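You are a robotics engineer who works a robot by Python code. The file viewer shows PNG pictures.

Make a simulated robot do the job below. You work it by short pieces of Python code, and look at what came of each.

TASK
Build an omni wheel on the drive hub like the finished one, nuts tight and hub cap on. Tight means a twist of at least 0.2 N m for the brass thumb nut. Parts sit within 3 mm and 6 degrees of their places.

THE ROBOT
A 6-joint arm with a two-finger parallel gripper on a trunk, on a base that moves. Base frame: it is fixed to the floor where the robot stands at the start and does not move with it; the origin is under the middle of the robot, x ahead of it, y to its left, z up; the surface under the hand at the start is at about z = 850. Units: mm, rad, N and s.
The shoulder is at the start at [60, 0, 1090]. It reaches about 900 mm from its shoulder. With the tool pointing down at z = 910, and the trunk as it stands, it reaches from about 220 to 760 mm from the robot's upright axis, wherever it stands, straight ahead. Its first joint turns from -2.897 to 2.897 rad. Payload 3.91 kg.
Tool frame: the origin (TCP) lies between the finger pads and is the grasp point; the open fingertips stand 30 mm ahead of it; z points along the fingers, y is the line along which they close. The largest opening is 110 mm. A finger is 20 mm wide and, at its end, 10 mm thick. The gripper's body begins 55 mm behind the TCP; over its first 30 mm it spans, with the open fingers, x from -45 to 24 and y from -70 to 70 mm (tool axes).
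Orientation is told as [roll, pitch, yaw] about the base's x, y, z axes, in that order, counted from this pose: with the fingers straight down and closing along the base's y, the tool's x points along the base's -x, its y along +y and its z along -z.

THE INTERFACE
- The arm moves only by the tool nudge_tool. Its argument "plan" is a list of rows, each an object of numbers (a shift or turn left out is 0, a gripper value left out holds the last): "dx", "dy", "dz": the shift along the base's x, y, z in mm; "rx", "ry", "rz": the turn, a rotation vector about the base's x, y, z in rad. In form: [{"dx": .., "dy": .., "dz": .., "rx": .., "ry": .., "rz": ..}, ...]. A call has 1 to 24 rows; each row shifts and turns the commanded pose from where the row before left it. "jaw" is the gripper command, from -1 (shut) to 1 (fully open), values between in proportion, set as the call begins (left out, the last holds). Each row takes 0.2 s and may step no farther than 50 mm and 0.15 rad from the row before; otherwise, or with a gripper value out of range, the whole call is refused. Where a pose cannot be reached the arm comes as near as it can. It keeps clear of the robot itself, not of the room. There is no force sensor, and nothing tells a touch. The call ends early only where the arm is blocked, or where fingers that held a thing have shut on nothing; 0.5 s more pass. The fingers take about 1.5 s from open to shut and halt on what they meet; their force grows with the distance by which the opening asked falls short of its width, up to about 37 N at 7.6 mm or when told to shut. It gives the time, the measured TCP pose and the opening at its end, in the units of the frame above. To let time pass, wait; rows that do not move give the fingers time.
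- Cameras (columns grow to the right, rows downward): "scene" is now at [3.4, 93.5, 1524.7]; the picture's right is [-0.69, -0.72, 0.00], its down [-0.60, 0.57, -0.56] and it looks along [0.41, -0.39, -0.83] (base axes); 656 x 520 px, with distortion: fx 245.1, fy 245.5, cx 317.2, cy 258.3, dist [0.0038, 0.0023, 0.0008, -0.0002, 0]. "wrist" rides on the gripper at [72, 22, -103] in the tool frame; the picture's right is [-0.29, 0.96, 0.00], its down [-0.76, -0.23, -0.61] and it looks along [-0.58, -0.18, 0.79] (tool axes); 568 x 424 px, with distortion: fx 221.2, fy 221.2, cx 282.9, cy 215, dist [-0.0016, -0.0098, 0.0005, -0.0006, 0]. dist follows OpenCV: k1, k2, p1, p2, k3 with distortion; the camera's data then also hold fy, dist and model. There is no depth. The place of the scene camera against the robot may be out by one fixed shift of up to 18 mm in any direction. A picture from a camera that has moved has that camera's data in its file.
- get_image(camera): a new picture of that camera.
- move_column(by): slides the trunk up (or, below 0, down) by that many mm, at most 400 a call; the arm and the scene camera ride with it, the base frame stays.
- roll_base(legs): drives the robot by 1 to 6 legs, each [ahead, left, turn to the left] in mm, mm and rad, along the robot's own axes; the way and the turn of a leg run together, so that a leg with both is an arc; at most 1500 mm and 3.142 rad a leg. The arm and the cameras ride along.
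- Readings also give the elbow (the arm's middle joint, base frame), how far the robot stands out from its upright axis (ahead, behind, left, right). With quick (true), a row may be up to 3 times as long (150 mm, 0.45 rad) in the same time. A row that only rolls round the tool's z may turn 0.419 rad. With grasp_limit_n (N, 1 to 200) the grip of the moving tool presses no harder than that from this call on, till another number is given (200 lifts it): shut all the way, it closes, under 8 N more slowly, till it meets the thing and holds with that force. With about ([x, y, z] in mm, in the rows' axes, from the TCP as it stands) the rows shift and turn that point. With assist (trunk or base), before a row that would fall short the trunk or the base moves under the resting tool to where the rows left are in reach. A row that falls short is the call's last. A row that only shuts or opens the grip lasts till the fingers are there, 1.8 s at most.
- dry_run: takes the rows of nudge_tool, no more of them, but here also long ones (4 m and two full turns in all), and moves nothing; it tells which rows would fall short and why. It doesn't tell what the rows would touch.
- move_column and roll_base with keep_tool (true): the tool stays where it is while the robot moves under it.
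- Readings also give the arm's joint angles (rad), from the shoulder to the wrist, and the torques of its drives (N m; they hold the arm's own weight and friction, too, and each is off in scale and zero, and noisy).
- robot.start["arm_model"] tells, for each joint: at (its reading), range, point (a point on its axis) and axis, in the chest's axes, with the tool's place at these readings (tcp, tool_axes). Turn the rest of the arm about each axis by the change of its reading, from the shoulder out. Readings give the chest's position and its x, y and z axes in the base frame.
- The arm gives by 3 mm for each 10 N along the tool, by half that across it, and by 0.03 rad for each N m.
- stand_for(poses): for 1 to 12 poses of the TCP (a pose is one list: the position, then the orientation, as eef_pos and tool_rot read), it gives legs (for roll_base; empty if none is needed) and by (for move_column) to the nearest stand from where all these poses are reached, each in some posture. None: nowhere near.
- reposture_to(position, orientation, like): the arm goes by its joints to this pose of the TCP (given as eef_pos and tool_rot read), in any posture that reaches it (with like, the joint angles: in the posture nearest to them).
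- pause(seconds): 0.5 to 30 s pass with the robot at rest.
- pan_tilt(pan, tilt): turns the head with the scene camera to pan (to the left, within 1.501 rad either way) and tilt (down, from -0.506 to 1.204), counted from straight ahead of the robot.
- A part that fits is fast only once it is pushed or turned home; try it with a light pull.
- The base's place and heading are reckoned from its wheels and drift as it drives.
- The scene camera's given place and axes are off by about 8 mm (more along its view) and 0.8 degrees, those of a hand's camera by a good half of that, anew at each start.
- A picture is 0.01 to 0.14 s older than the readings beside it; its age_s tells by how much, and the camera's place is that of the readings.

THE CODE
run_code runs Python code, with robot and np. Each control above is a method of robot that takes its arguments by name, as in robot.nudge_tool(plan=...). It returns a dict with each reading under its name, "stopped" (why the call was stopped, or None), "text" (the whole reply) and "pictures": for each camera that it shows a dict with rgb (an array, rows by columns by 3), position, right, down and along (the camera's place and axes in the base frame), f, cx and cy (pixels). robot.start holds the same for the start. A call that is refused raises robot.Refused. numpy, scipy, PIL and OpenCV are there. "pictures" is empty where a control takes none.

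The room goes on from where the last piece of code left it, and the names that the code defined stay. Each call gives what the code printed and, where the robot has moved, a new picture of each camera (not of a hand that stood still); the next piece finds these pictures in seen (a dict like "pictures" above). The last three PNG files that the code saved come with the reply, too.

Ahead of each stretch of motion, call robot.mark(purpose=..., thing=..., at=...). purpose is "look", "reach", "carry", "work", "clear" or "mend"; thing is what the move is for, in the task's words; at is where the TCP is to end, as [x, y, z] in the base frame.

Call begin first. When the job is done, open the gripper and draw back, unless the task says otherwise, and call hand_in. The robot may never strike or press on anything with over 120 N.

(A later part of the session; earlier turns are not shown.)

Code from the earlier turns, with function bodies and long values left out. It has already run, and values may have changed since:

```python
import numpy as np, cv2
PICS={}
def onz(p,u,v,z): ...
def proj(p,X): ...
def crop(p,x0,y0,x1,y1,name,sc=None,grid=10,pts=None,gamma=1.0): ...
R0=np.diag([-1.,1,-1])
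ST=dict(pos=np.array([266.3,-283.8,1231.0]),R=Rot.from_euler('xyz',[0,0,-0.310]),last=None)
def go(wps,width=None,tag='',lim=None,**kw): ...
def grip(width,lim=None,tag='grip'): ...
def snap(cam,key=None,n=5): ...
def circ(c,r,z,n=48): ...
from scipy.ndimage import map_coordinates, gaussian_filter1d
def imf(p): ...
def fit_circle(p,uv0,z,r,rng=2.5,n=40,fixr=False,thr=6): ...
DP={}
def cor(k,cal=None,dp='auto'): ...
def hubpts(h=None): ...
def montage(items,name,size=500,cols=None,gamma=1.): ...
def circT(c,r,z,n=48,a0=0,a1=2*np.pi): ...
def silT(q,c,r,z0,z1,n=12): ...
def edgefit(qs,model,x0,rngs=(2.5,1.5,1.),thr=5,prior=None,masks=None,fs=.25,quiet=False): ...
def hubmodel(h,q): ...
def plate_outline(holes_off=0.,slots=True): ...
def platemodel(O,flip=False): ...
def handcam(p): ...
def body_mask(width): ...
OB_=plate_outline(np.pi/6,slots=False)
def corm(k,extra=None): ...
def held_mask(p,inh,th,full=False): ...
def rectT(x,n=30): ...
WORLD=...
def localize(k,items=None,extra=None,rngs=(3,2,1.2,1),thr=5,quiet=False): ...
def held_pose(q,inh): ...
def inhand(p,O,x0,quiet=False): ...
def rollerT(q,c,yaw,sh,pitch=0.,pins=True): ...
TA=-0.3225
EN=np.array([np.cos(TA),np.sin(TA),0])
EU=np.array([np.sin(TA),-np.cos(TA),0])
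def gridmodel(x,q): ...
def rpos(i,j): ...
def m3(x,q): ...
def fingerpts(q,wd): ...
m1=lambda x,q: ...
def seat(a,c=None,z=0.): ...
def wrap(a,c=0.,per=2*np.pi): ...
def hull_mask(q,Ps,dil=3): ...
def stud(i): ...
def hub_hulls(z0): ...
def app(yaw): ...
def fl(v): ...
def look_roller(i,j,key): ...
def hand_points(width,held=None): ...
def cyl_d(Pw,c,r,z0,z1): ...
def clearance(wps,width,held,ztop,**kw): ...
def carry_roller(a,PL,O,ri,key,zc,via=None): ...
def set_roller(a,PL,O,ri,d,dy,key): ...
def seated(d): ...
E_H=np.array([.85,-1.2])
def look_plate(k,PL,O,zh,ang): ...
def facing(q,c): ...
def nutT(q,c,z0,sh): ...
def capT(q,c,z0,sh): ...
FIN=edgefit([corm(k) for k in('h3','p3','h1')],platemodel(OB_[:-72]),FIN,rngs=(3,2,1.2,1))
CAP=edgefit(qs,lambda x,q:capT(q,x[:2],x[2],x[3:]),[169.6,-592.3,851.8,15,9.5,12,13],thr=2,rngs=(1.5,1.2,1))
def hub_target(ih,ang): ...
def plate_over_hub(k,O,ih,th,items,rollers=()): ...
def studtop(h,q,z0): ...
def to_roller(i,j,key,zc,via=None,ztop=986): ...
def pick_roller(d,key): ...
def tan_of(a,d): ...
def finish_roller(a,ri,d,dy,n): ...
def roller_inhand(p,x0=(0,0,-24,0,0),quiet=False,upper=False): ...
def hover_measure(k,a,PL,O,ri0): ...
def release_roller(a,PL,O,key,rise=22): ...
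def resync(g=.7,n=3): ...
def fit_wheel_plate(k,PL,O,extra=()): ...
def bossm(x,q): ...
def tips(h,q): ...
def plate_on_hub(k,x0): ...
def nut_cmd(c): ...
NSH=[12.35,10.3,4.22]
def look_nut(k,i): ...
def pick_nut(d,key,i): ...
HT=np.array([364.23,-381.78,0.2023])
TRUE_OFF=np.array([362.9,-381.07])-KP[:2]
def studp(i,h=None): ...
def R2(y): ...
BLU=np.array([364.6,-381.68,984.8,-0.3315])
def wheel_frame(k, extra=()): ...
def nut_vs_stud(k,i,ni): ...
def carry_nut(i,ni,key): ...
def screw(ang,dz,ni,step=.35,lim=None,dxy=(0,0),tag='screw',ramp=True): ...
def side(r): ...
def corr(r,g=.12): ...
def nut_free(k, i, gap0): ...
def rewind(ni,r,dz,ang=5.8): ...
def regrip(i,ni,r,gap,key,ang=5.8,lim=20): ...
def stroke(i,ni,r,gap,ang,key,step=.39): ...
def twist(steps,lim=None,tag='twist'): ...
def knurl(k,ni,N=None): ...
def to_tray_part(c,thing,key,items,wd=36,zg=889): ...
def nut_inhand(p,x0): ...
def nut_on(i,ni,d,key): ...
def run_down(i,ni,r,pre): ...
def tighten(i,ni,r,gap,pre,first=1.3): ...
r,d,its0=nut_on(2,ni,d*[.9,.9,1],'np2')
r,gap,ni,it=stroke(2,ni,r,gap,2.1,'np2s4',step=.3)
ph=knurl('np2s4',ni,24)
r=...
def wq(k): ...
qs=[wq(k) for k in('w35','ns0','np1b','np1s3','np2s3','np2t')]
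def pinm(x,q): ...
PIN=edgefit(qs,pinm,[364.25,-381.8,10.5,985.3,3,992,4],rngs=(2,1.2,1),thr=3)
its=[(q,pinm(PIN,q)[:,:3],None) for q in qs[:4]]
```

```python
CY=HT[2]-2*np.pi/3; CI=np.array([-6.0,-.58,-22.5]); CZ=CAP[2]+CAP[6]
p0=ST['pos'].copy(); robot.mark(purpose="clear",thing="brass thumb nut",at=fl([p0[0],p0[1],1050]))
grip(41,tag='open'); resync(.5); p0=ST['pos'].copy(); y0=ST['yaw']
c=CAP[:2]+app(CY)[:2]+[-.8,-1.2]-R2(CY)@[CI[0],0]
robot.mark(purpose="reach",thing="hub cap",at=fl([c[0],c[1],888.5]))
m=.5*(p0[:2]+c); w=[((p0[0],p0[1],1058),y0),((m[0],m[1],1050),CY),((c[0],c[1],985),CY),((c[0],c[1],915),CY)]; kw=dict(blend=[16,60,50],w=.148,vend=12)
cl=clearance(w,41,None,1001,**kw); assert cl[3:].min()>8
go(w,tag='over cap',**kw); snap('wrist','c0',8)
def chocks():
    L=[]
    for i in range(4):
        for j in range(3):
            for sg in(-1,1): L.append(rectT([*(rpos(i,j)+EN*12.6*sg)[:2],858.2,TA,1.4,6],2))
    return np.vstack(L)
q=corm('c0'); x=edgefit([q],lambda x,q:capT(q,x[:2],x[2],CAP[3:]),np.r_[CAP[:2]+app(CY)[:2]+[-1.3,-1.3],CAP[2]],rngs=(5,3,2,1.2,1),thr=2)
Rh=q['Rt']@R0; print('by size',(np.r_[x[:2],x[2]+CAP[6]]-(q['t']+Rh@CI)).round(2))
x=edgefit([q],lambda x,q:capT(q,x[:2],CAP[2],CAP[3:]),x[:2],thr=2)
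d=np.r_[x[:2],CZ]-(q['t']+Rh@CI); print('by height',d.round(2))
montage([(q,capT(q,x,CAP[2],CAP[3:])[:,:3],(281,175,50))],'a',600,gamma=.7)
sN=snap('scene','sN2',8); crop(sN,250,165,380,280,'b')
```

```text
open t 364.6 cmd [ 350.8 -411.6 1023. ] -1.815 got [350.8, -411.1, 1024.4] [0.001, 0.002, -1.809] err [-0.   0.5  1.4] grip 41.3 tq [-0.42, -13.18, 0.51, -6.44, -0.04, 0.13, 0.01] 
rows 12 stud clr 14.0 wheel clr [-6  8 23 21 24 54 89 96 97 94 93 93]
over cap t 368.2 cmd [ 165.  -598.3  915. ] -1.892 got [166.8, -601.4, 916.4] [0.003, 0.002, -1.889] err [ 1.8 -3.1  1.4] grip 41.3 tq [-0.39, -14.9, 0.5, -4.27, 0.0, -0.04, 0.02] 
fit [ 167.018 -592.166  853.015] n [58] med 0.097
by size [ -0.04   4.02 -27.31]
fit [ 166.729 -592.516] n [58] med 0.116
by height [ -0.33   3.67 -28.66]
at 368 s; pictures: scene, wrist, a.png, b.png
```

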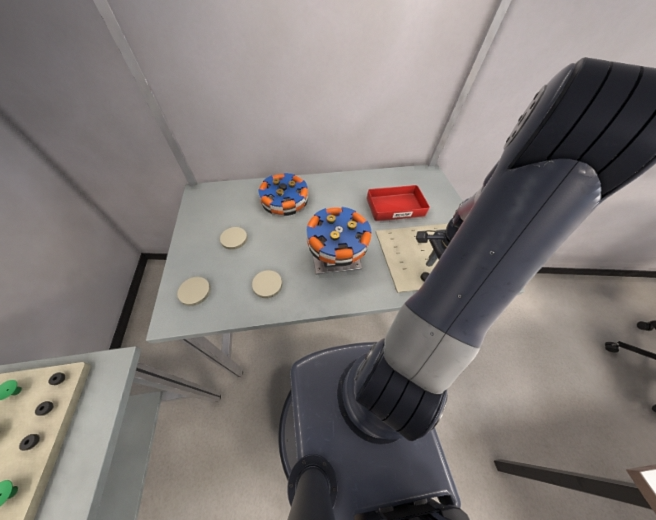

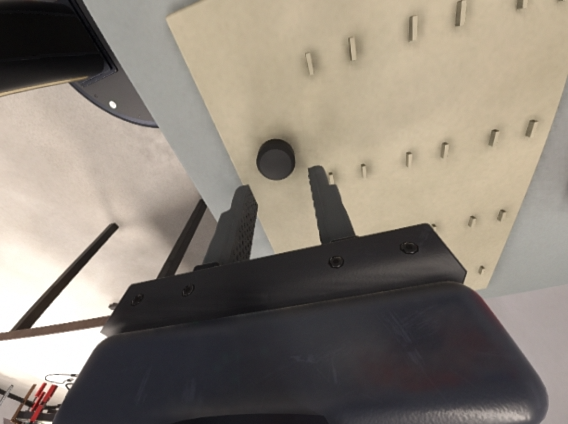

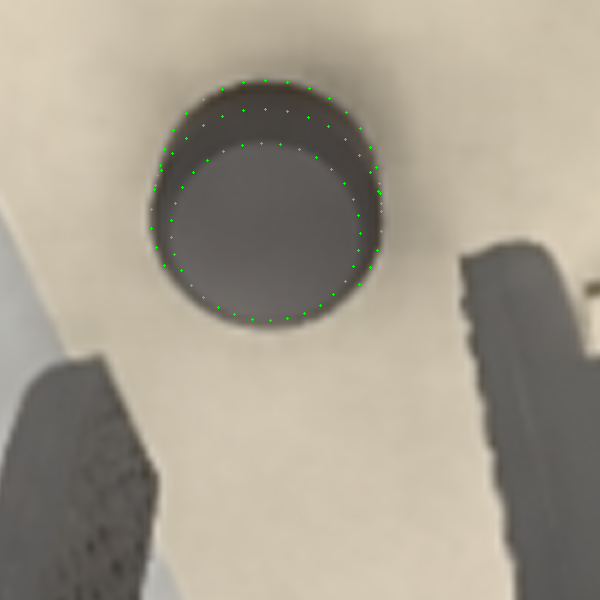

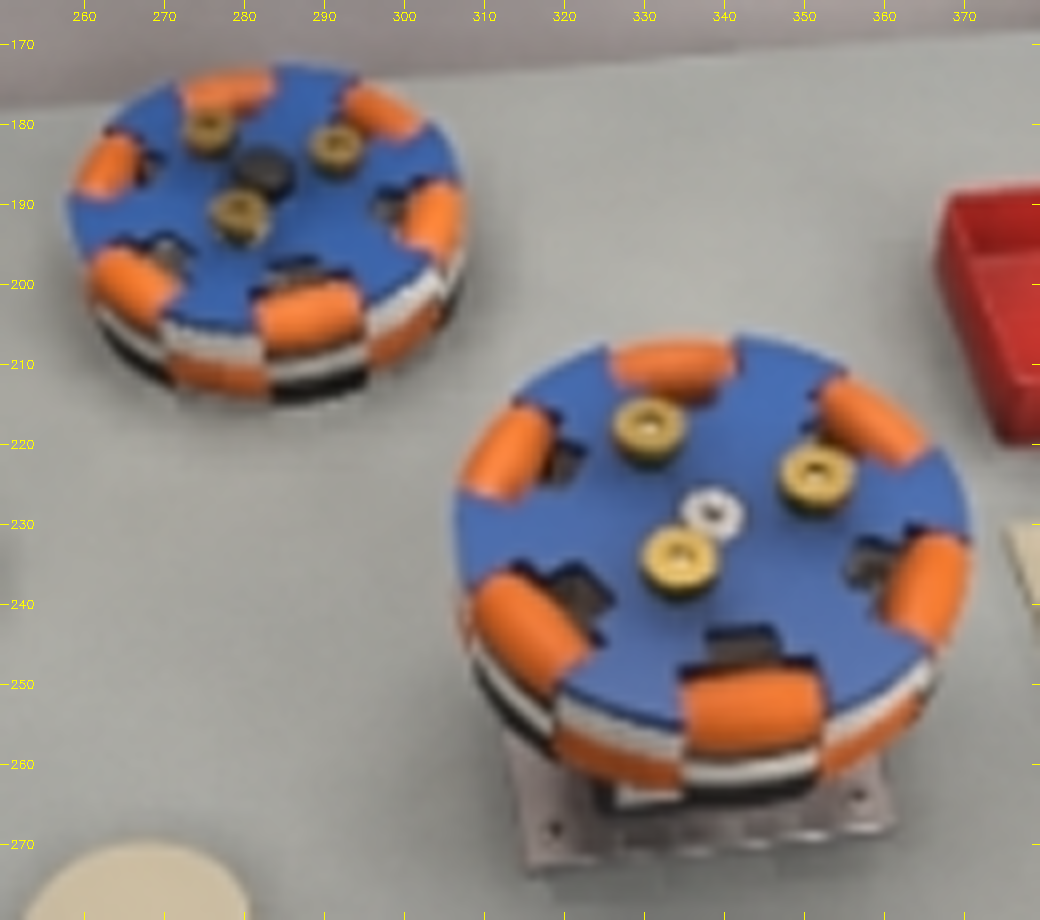

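```python
def cap_inhand(p,x0,fixz=False):
    q=handcam(p); q['mask']=cv2.erode(body_mask(float(p['grip_width'])+1),np.ones((3,3),np.uint8))
    m=lambda x,q:capT(q,x[:2],(x0[2] if fixz else x[2])-CAP[6],CAP[3:])
    x=edgefit([q],m,x0[:2] if fixz else x0,rngs=(3,2,1.2,1),thr=2); return np.r_[x,x0[2]][:3],(q,m(x,q)[:,:3],(281,185,42))
p0=ST['pos'].copy(); t=p0+[-.1,3.8,-27.3]
go([((t[0],t[1],p0[2]-9),None),(t,None)],tag='down',blend=3,v=10,acc=8,vend=6)
p=snap('wrist','c1',8); ci,it0=cap_inhand(p,CI)
assert -7.3<ci[0]<-5.0
r=grip(0,lim=200); p=snap('wrist','c2',8); ci2,it1=cap_inhand(p,ci); ci,it1=cap_inhand(p,ci,True)
montage([it0,it1],'a',550,gamma=.6)
```

```text
down t 369.2 cmd [ 164.9 -594.5  887.7] -1.892 got [164.1, -595.6, 888.8] [0.0, 0.003, -1.891] err [-0.8 -1.1  1.1] grip 41.3 tq [0.3, -15.94, 0.38, -3.97, 0.08, -0.01, -0.08] 
fit [ -5.038   0.49  -20.256] n [69] med 0.111
grip t 370.0 cmd [ 164.9 -594.5  887.7] -1.892 got [164.5, -596.7, 889.2] [0.0, 0.003, -1.891] err [-0.4 -2.2  1.5] grip 29.0 tq [-0.05, -15.54, 0.55, -3.87, 0.02, 0.05, -0.04] 
fit [ -5.834  -0.194 -19.526] n [46] med 0.122
fit [-5.533 -0.329] n [47] med 0.114
at 370 s; pictures: scene, wrist, a.png
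```

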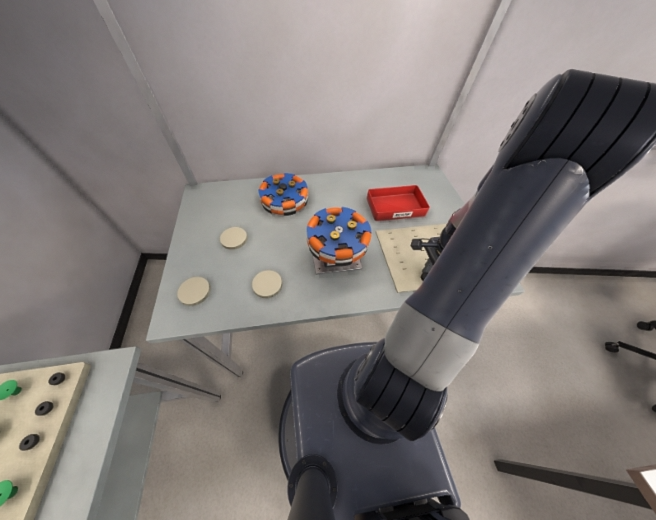

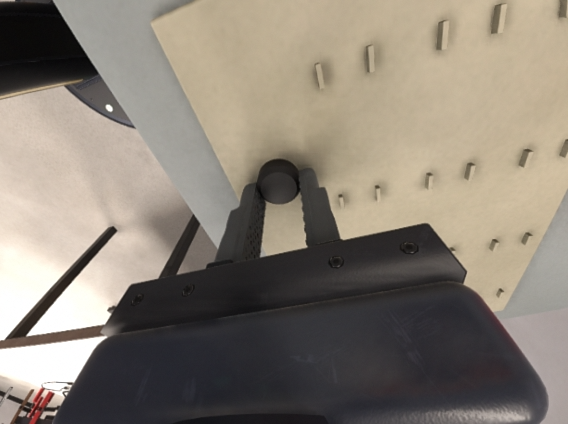

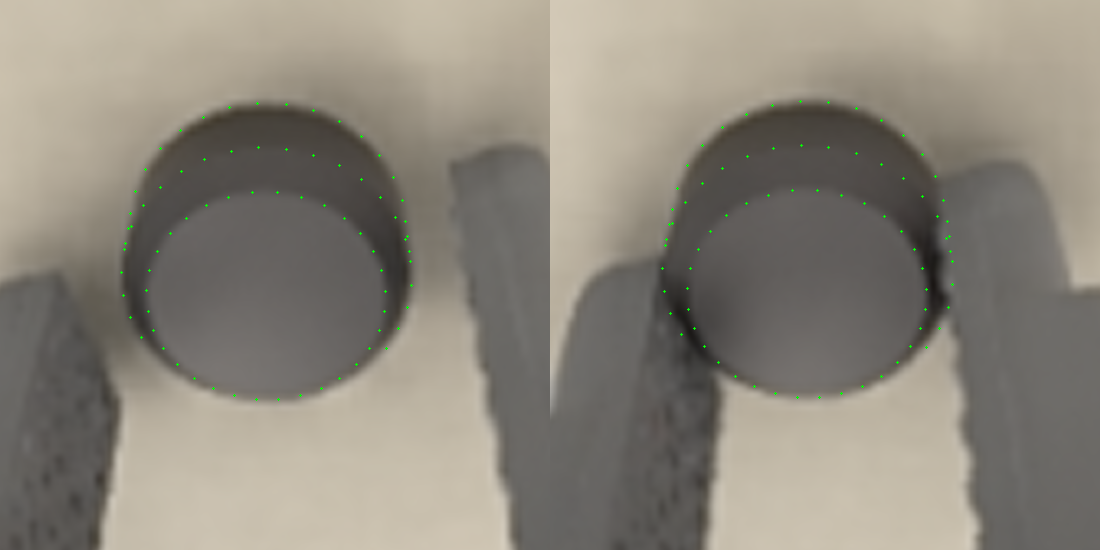

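```python
def chockm(x,q=None):
    return np.vstack([rectT([*(rpos(i,j)+EN*(x[0]*sg+x[4]+x[6]*j)+EU*(x[5]+x[7]*i))[:2],x[1],TA,x[2],x[3]],3) for i in range(4) for j in range(3) for sg in(-1,1)])
CH=edgefit([corm(k) for k in('n0','n1','nk0','nk1','n2')],chockm,[12.6,858,1.4,6,0,0,0,0],rngs=(2,1.5,1),thr=2)
WORLD['chocks']=chockm(CH)
zs=[]
for k in('c1','c2'):
    PICS[k+'x']=dict(PICS[k]); PICS[k+'x']['position']=PICS[k]['position']-app(CY)+[1.3,.8,0]; del PICS[k+'x']['eef_pos']
    q=localize(k+'x',['chocks','tray'],rngs=(4,3,2,1.2,1),thr=2); zs.append(CZ-q['t'][2])
print(zs)
crop(q,140,0,568,260,'a',pts=proj(q,np.vstack([WORLD['chocks'],WORLD['tray']])[:,:3]),sc=3,grid=0)
```

```text
fit [ 13.294 856.03    1.08    5.686  -0.14    0.758  -0.08    0.309] n [33, 62, 24, 67, 83] med 0.22
loc c1x t [ 167.59 -596.66  886.73] [ 0.0006  0.0061 -1.8921] t-cmd [ 2.73 -2.15 -0.97] dp [-0.5581 -1.4043 -2.0204  0.0004  0.0004 -0.0015] n 134 med 0.16
loc c2x t [ 167.89 -596.96  887.47] [-0.0003  0.0044 -1.8926] t-cmd [ 3.03 -2.46 -0.23] dp [ 0.6082  0.5052 -0.4636  0.0006 -0.0002 -0.001 ] n 151 med 0.21
[np.float64(-20.78492115744166), np.float64(-21.524669217138126)]
at 370 s; pictures: a.png
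```

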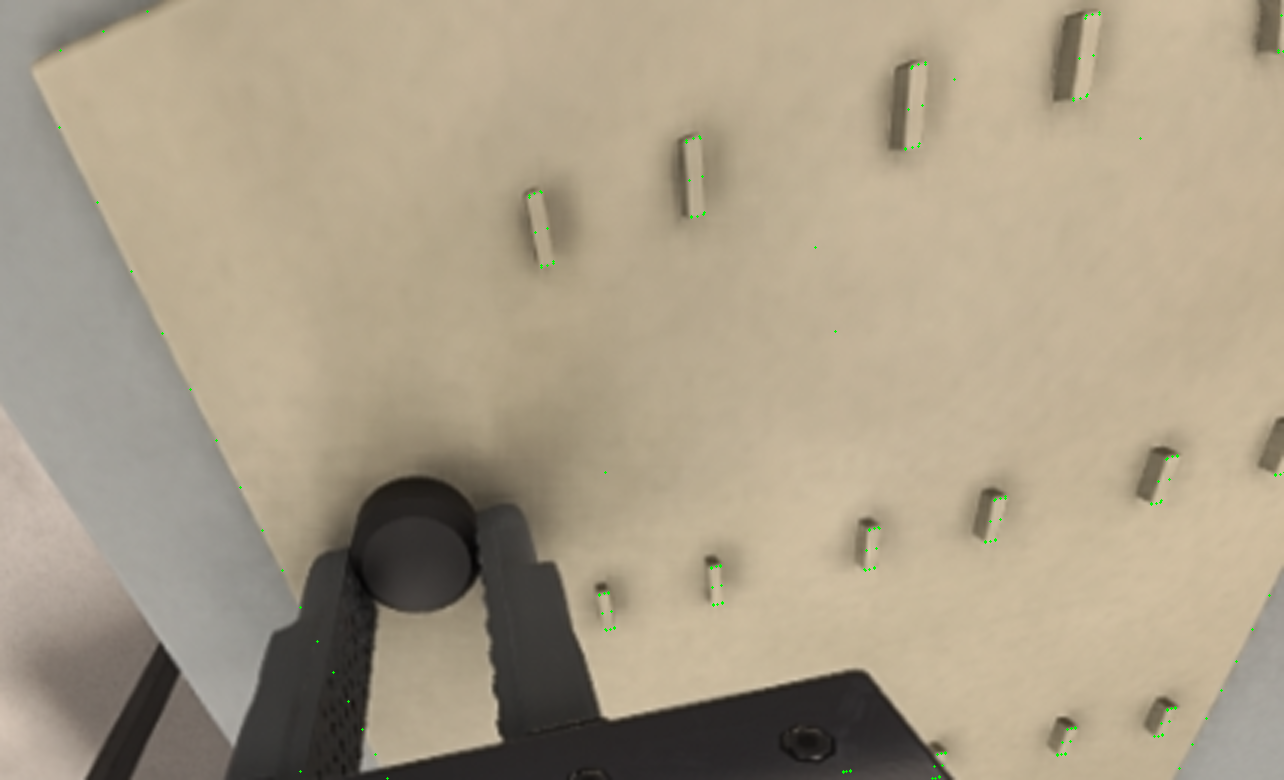

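```python
ci,_=cap_inhand(PICS['c2'],[-5,-.5,-21.2],True)
def cap_vs_pin(k,ci):
    p=PICS[k]; q=cor(k); Rh=q['Rt']@R0; c=q['t']+Rh@ci; held=np.vstack([circ(c,15.5,c[2],16),circ(c,15.5,c[2]-CAP[6],16)])
    sh,q,x=wheel_frame(k,[held]); cb=q['t']+Rh@(ci-[0,0,CAP[6]]); d=np.r_[np.array([364.42,-381.58])+sh[:2]-cb[:2],x[2]+.45-cb[2]]
    print(k,'pin-cap',d[:2].round(2),'above home',(-d[2]).round(2))
    return d,(q,np.vstack([platemodel(OB_)(x,0)[:,:3],capT(q,c[:2],c[2]-CAP[6],CAP[3:])[:,:3]]),(284,170,120))
t=HT[:2]+TRUE_OFF-R2(CY)@(ci[:2]-E_H); resync(.6); p0=ST['pos'].copy()
robot.mark(purpose="carry",thing="hub cap",at=fl([t[0],t[1],1020.7]))
w=[((p0[0],p0[1],1058),CY),((t[0],t[1],1060),CY),((t[0],t[1],1038.5),CY)]; kw=dict(blend=[80,18],vend=9)
cl=clearance(w,29,circ(ci,15,ci[2]-14.3,8),1001,**kw); assert cl[:-2].min()>6
go(w,tag='hover cap',**kw); p=snap('wrist','c3',8); c2,it1=cap_inhand(p,ci,True); d,it0=cap_vs_pin('c3',ci); montage([it0,it1],'a',550,gamma=.7)
```

```text
fit [-5.133 -0.451] n [47] med 0.111
rows 14 stud clr 9.0 wheel clr [ 91  91  92 106 125 118  78  40  23  23  23  20   7   2]
hover cap t 373.3 cmd [ 360.2 -386.2 1038.5] -1.892 got [358.4, -385.5, 1039.6] [0.0, 0.001, -1.891] err [-1.8  0.7  1.1] grip 29.0 tq [0.09, -13.82, 0.49, -6.42, 0.04, 0.0, -0.07] 
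fit [-5.13  -0.419] n [43] med 0.106
c3 pin-cap [ 1.33 -1.32] above home 19.05
at 373 s; pictures: scene, wrist, a.png
```

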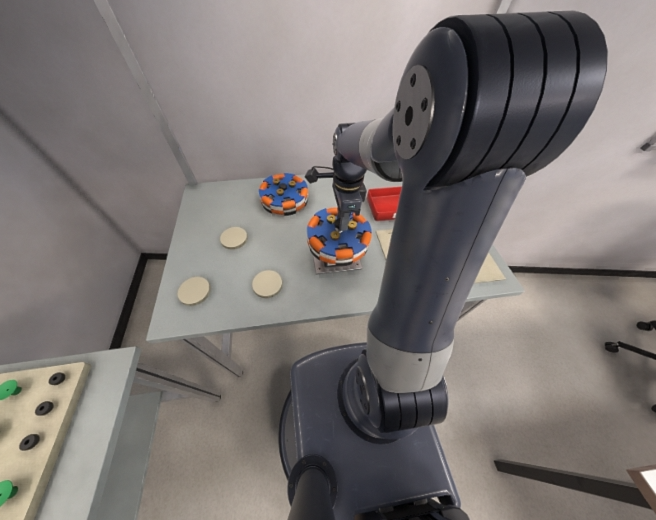

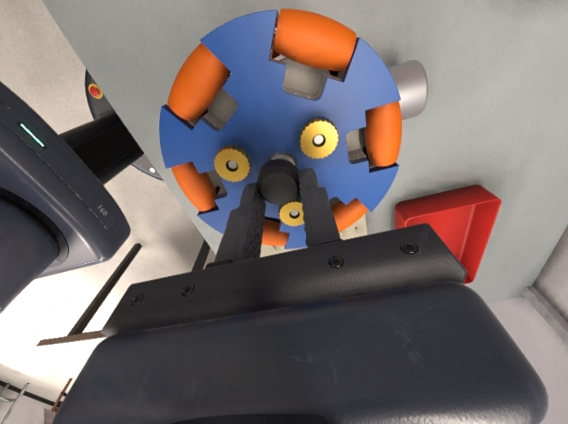

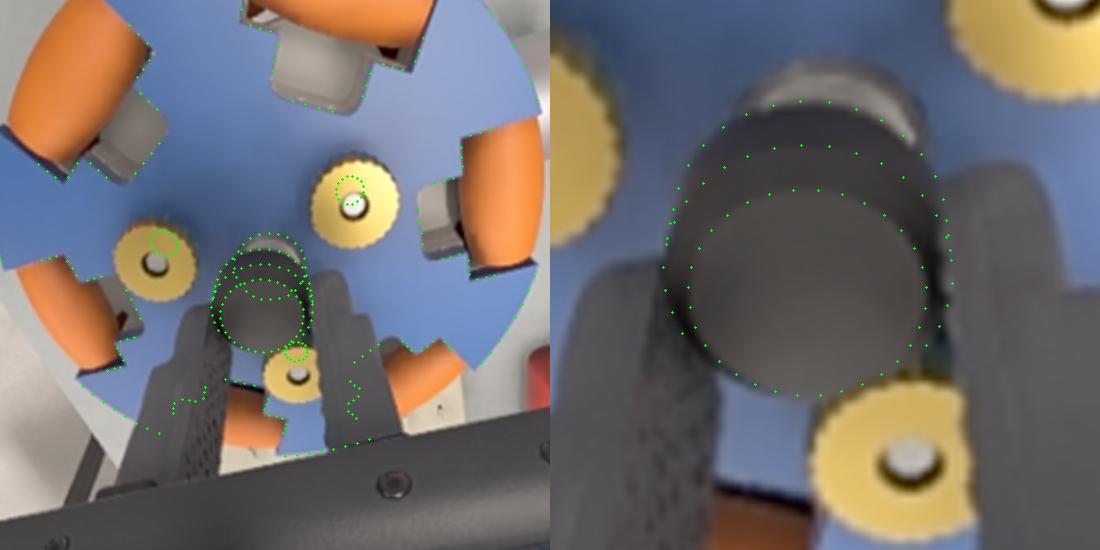

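```python
p0=ST['pos'].copy(); t=p0[:2]+d[:2]
r=go([((t[0],t[1],p0[2]-3),None),((t[0],t[1],p0[2]+d[2]+7.8),None)],tag='over pin',blend=1,v=4,acc=5,vend=4); print(side(r).round(1))
p=snap('wrist','c4',8); c2,it1=cap_inhand(p,ci,True); d,it0=cap_vs_pin('c4',ci); montage([it0,it1],'a',550,gamma=.7)
```

```text
over pin t 374.8 cmd [ 361.5 -387.5 1027.2] -1.892 got [361.5, -386.5, 1027.8] [0.0, 0.001, -1.891] err [-0.   1.   0.6] grip 29.0 tq [-0.05, -13.77, 0.44, -6.33, 0.0, 0.05, -0.01] 
[ 0. -0.]
fit [-5.199 -0.449] n [39] med 0.118
c4 pin-cap [-0.08  0.35] above home 7.64
at 375 s; pictures: scene, wrist, a.png
```

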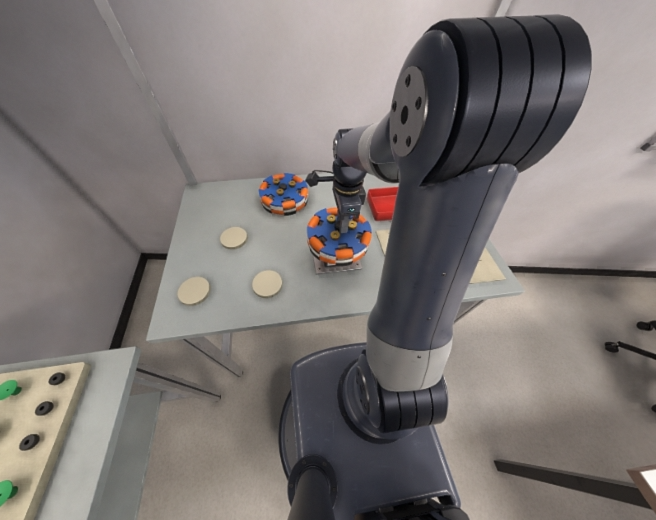

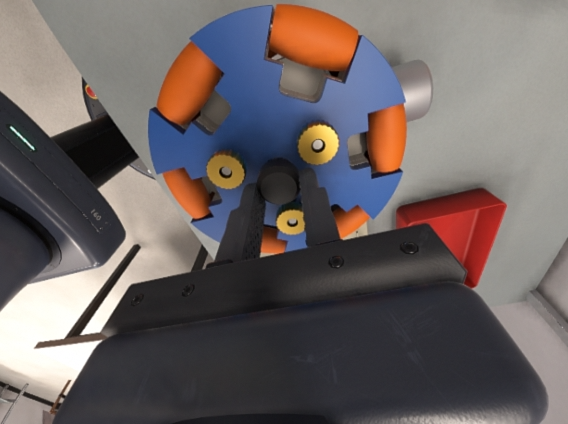

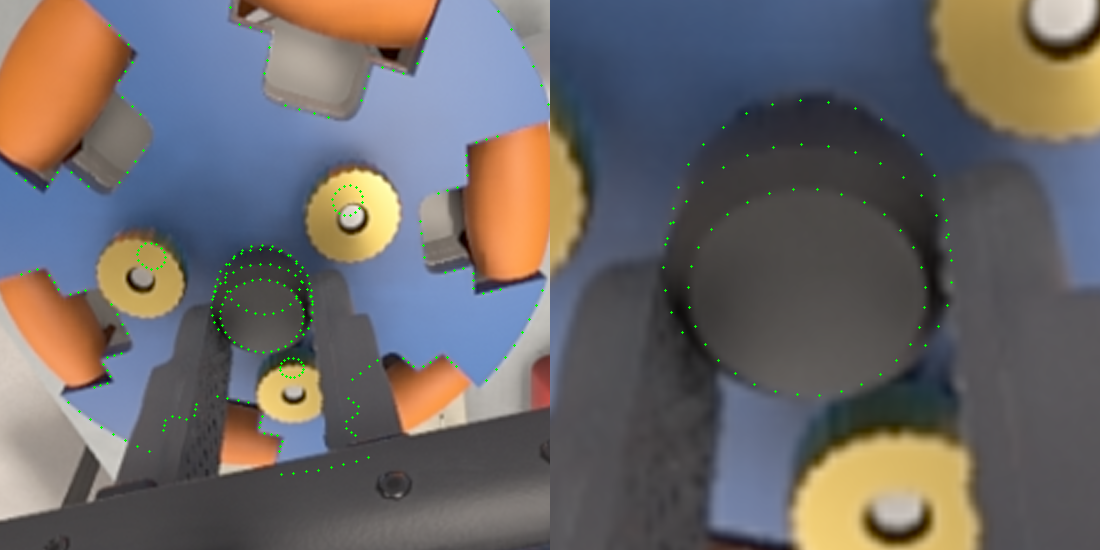

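```python
p0=ST['pos'].copy(); ZH=p0[2]+d[2]; t=p0[:2]+d[:2]*.5
robot.mark(purpose="work",thing="hub cap",at=fl([t[0],t[1],ZH]))
r=go([((t[0],t[1],ZH-6),None)],tag='press',v=4,acc=4,vend=4); print(side(r).round(1))
p=snap('wrist','c5',8); c2,it1=cap_inhand(p,ci,True); d,it0=cap_vs_pin('c5',ci); montage([it0,it1],'a',550,gamma=.7)
```

```text
press t 376.0 cmd [ 361.5 -387.3 1013.6] -1.892 got [362.1, -387.2, 1021.2] [0.002, 0.003, -1.891] err [0.6 0.1 7.6] grip 29.0 tq [-0.64, -7.13, 0.47, -2.67, 0.23, -0.89, -0.01] 
[-4.2  0.1]
fit [-5.136 -0.468] n [47] med 0.116
c5 pin-cap [-0.2  -0.09] above home 0.5
at 376 s; pictures: scene, wrist, a.png
```

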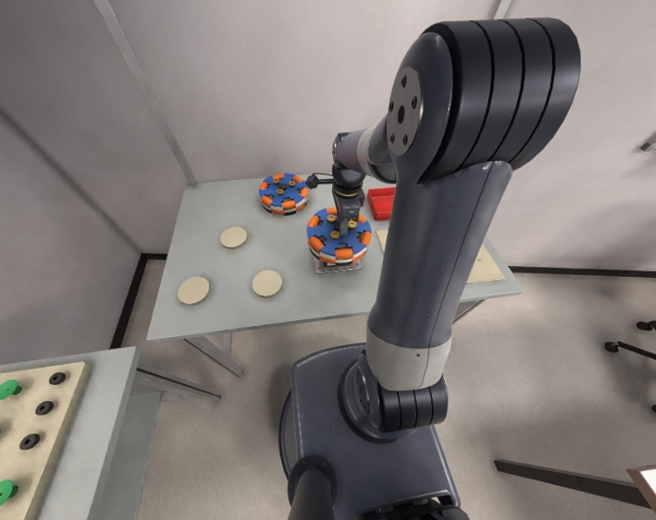

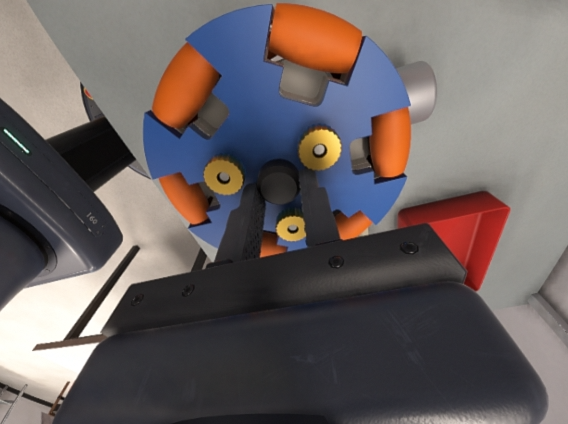

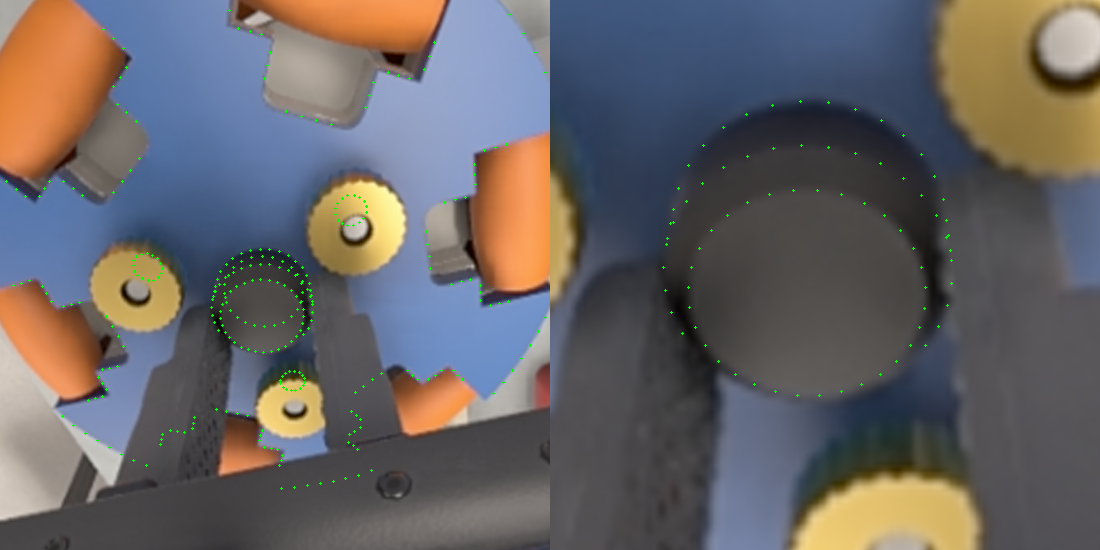

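```python
p0=ST['pos'].copy()
r=go([((p0[0],p0[1],ZH+.5+2.6),None)],tag='light pull',v=4,acc=4,vend=4); print(side(r).round(1))
p=snap('wrist','c6',8); c2,it1=cap_inhand(p,ci,True); d,it0=cap_vs_pin('c6',ci)
```

```text
light pull t 376.9 cmd [ 361.5 -387.3 1022.7] -1.892 got [362.2, -387.2, 1021.3] [-0.001, 0.004, -1.893] err [ 0.7  0.1 -1.4] grip 29.0 tq [0.6, -16.13, 0.52, -8.0, -0.38, -0.15, -0.05] 
[-0.2  1.9]
fit [-5.11 -0.46] n [48] med 0.124
c6 pin-cap [-0.18 -0.1 ] above home 0.53
at 377 s; pictures: scene, wrist
```

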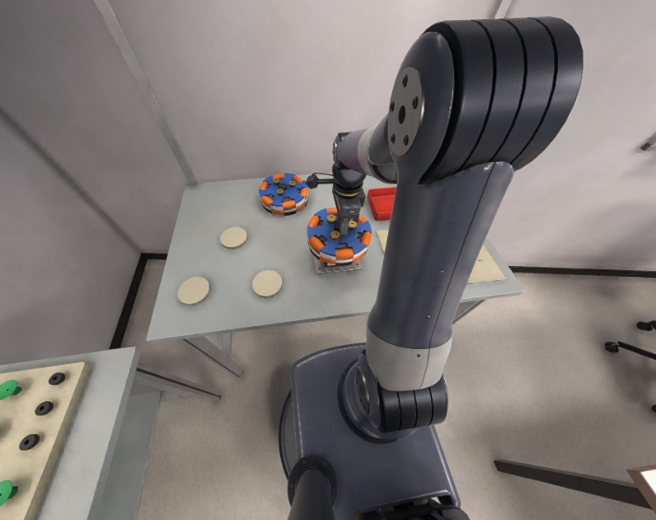

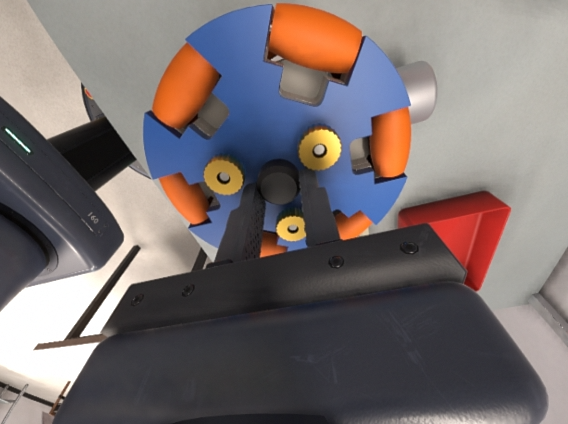

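```python
p0=ST['pos'].copy(); sh=R2(CY)@[2.,0]; fin=np.array([p0[0]-25,p0[1]+8,1150.])
robot.mark(purpose="clear",thing="hub cap",at=fl(fin))
grip(33.5,tag='open')
go([((p0[0]+sh[0],p0[1]+sh[1],p0[2]+4),None),((p0[0]+sh[0],p0[1]+sh[1],1062),None)],tag='lift',blend=2,v=20,acc=7,vend=20)
snap('wrist','f0',8)
r=go([(fin,None)],width=110,tag='back',v=24,acc=18)
snap('wrist','f1',8); sF=snap('scene','sF',10)
def nut_phase(q,i,z):
    f=fit_circle(q,proj(q,[np.r_[studp(i)+[.15,.2],z]])[0],z,12.3,rng=1.5); c=onz(q,*f[0],z); b,_=facing(q,c)
    a=b+np.pi+np.radians(np.arange(-85,85,.5)); im=imf(q); g=im[...,0]-im[...,2]; v=0
    for r_ in(11.9,12.2,12.5,12.8):
        uv=proj(q,np.c_[c[0]+r_*np.cos(a),c[1]+r_*np.sin(a),np.full(len(a),z)]); v=v+map_coordinates(g,[uv[:,1],uv[:,0]],order=3)/4
    v=(v-gaussian_filter1d(v,14))*np.hanning(len(a))**.4; s_=(v*np.exp(-24j*a)).mean(); return round(float(np.degrees(-np.angle(s_))/24),1),round(float(abs(s_)),1)
its=[]
for k in('np1b','np2s3','c3','f0','f1'):
    q=wq(k); q['mask']=body_mask(110 if k=='f1' else float(PICS[k]['grip_width'])); hs=[]
    for i in range(3):
        c=studp(i)+[.15,.2]; m=lambda v,q:np.vstack([circT(c,NSH[0],BLU[2]+v[0],32),circT(c,NSH[2],BLU[2]+v[0],20)])
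        try: hs.append(round(float(edgefit([q],m,[16.],quiet=True)[0]),2))
        except Exception: hs.append(None)
    print(k,'nut tops',hs,'phases',[nut_phase(q,i,1000.7) for i in range(dict(np1b=1,np2s3=2).get(k,3))])
    if k[0]=='f':
        m=lambda v,q:capT(q,[364.42,-381.58],BLU[2]+v[0],CAP[3:]); v=edgefit([q],m,[.5],thr=2); its.append((q,m(v,q)[:,:3],(284,130,135)))
        edgefit([q],platemodel(OB_[:-72]),np.r_[BLU[:3],0,0,BLU[3]])
montage(its,'a',600); crop(sF,250,165,385,285,'b')
```

```text
open t 377.5 cmd [ 361.5 -387.3 1022.7] -1.892 got [361.2, -386.9, 1023.8] [-0.001, 0.004, -1.893] err [-0.3  0.4  1.1] grip 33.8 tq [-0.26, -13.43, 0.42, -6.4, -0.03, 0.12, 0.01] 
lift t 378.7 cmd [ 360.8 -389.2 1062. ] -1.892 got [359.7, -389.4, 1063.0] [-0.001, 0.004, -1.893] err [-1.1 -0.2  1. ] grip 33.8 tq [-0.37, -12.78, 0.39, -6.82, 0.01, 0.03, 0.03] 
back t 380.1 cmd [ 336.5 -379.3 1150. ] -1.892 got [336.1, -379.4, 1150.7] [0.0, 0.002, -1.893] err [-0.4 -0.1  0.7] grip 110.0 tq [0.09, -10.27, 0.54, -7.77, 0.06, 0.12, -0.04] 
np1b nut tops [15.73, 20.6, 17.11] phases [(-3.8, 4.0)]
np2s3 nut tops [16.05, 15.79, 16.27] phases [(-4.0, 2.1), (5.1, 0.4)]
c3 nut tops [16.06, 15.84, 15.8] phases [(-3.4, 1.9), (3.1, 1.0), (5.1, 0.4)]
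f0 nut tops [15.75, 15.59, 15.63] phases [(-3.5, 1.3), (3.7, 0.9), (5.2, 0.3)]
fit [0.541] n [67] med 0.117
fit [ 364.618 -381.66   984.869    0.001   -0.      -0.333] n [144] med 0.15
f1 nut tops [15.93, 15.81, 15.69] phases [(5.2, 0.1), (3.7, 0.2), (4.7, 0.0)]
fit [0.308] n [62] med 0.099
fit [ 364.59  -381.641  985.045    0.006   -0.002   -0.332] n [175] med 0.126
at 380 s; pictures: scene, wrist, a.png, b.png
```

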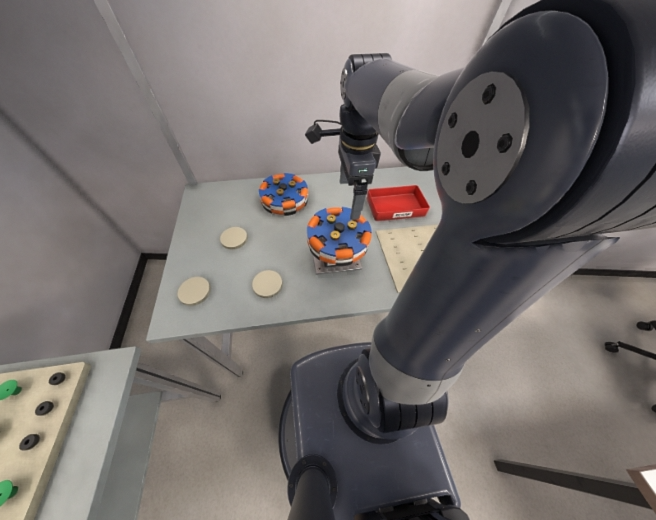

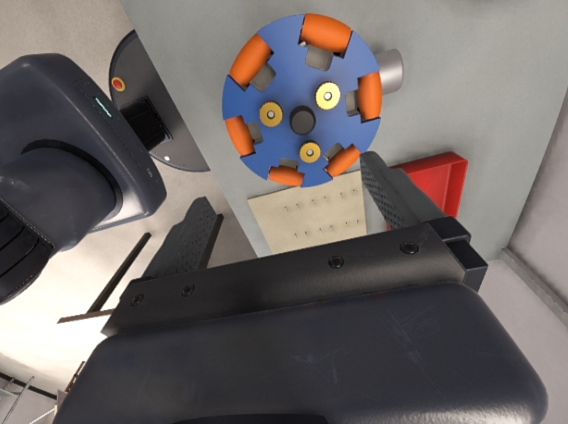

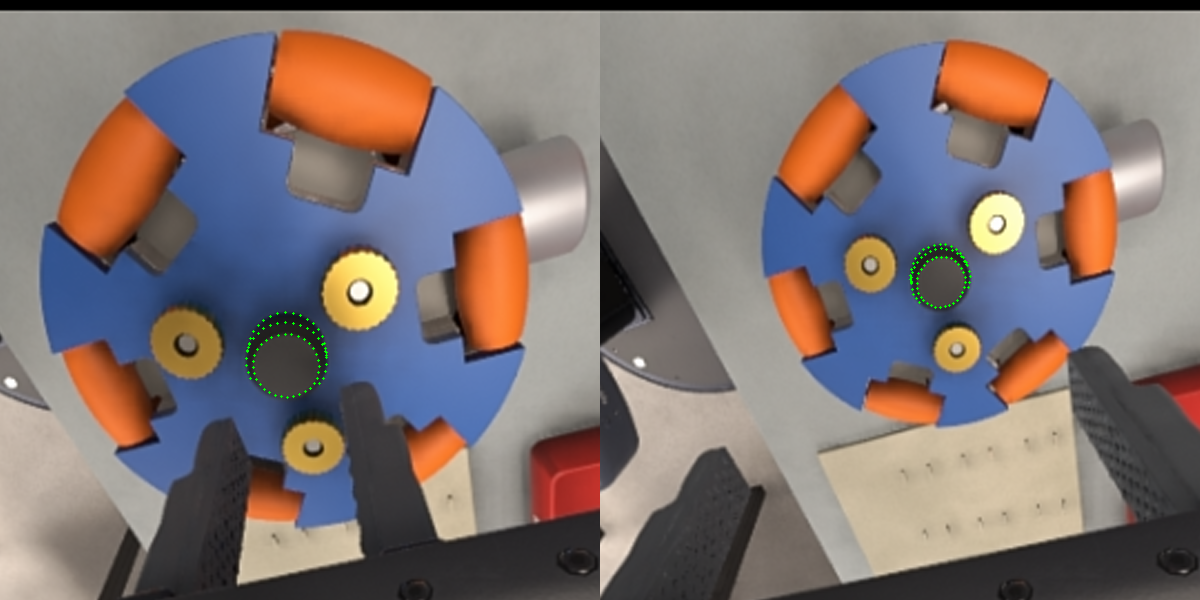

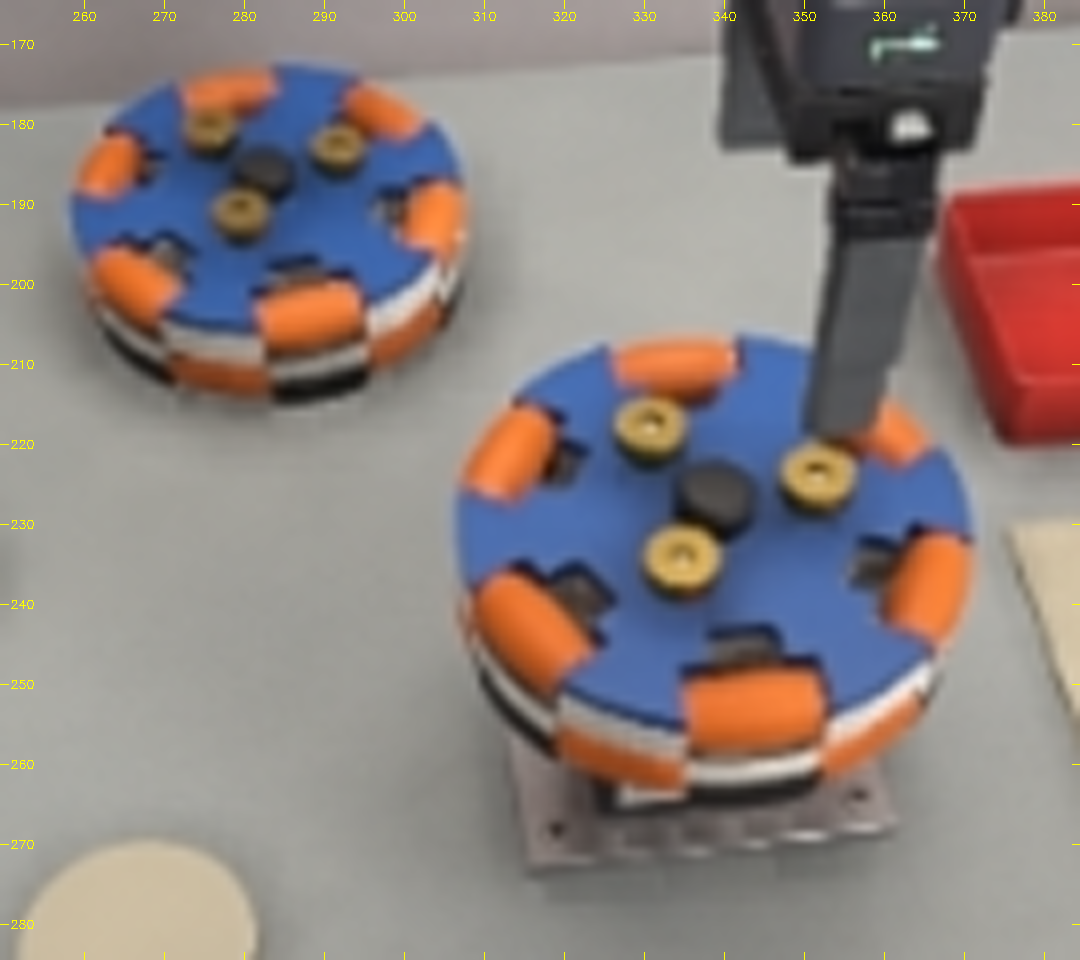

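```python
from PIL import Image
for cam in ("scene","wrist"):
    r = robot.get_image(camera=cam)
    p = r["pictures"][cam]
    im = Image.fromarray(np.asarray(p["rgb"]).astype(np.uint8))
    im = im.resize((im.width*2, im.height*2), Image.LANCZOS)
    im.save(f"final_{cam}.png")
print(r["text"][:1200])
```

```text
taken
at 380 s; pictures: final_scene.png, final_wrist.png
```

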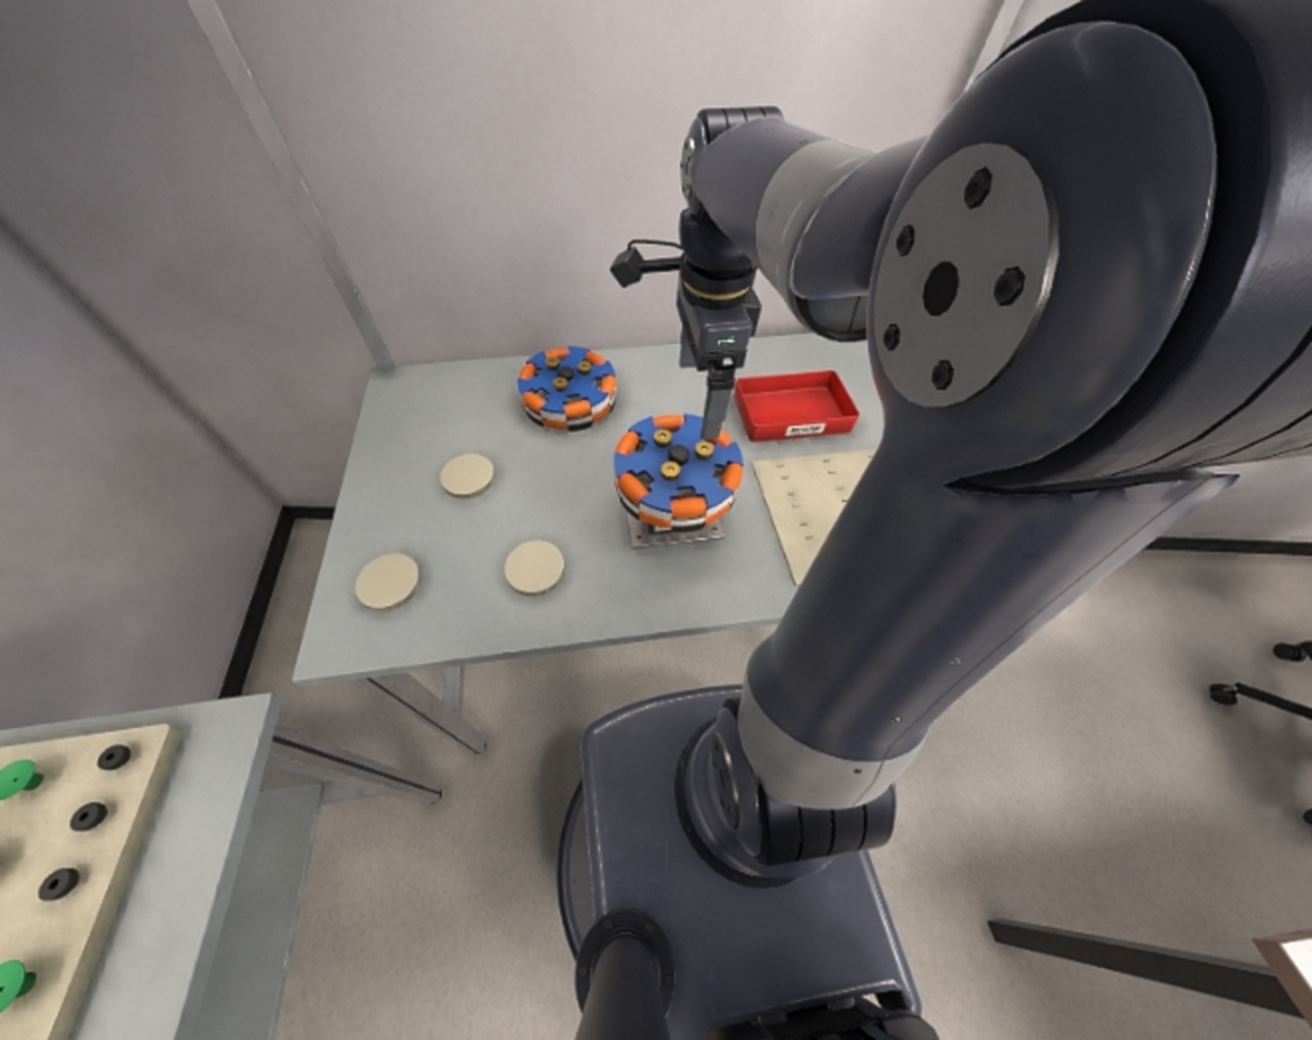

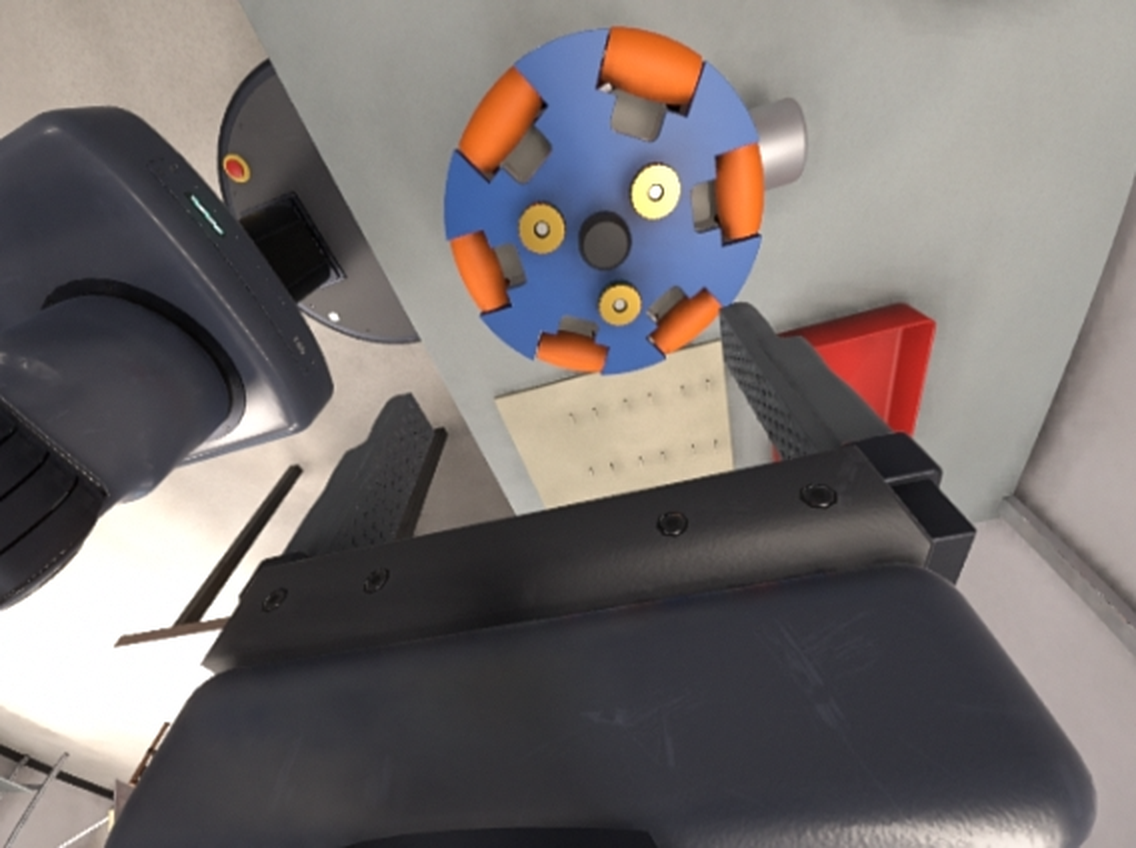

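Request:
hand_in()

```text
Handed in.
```

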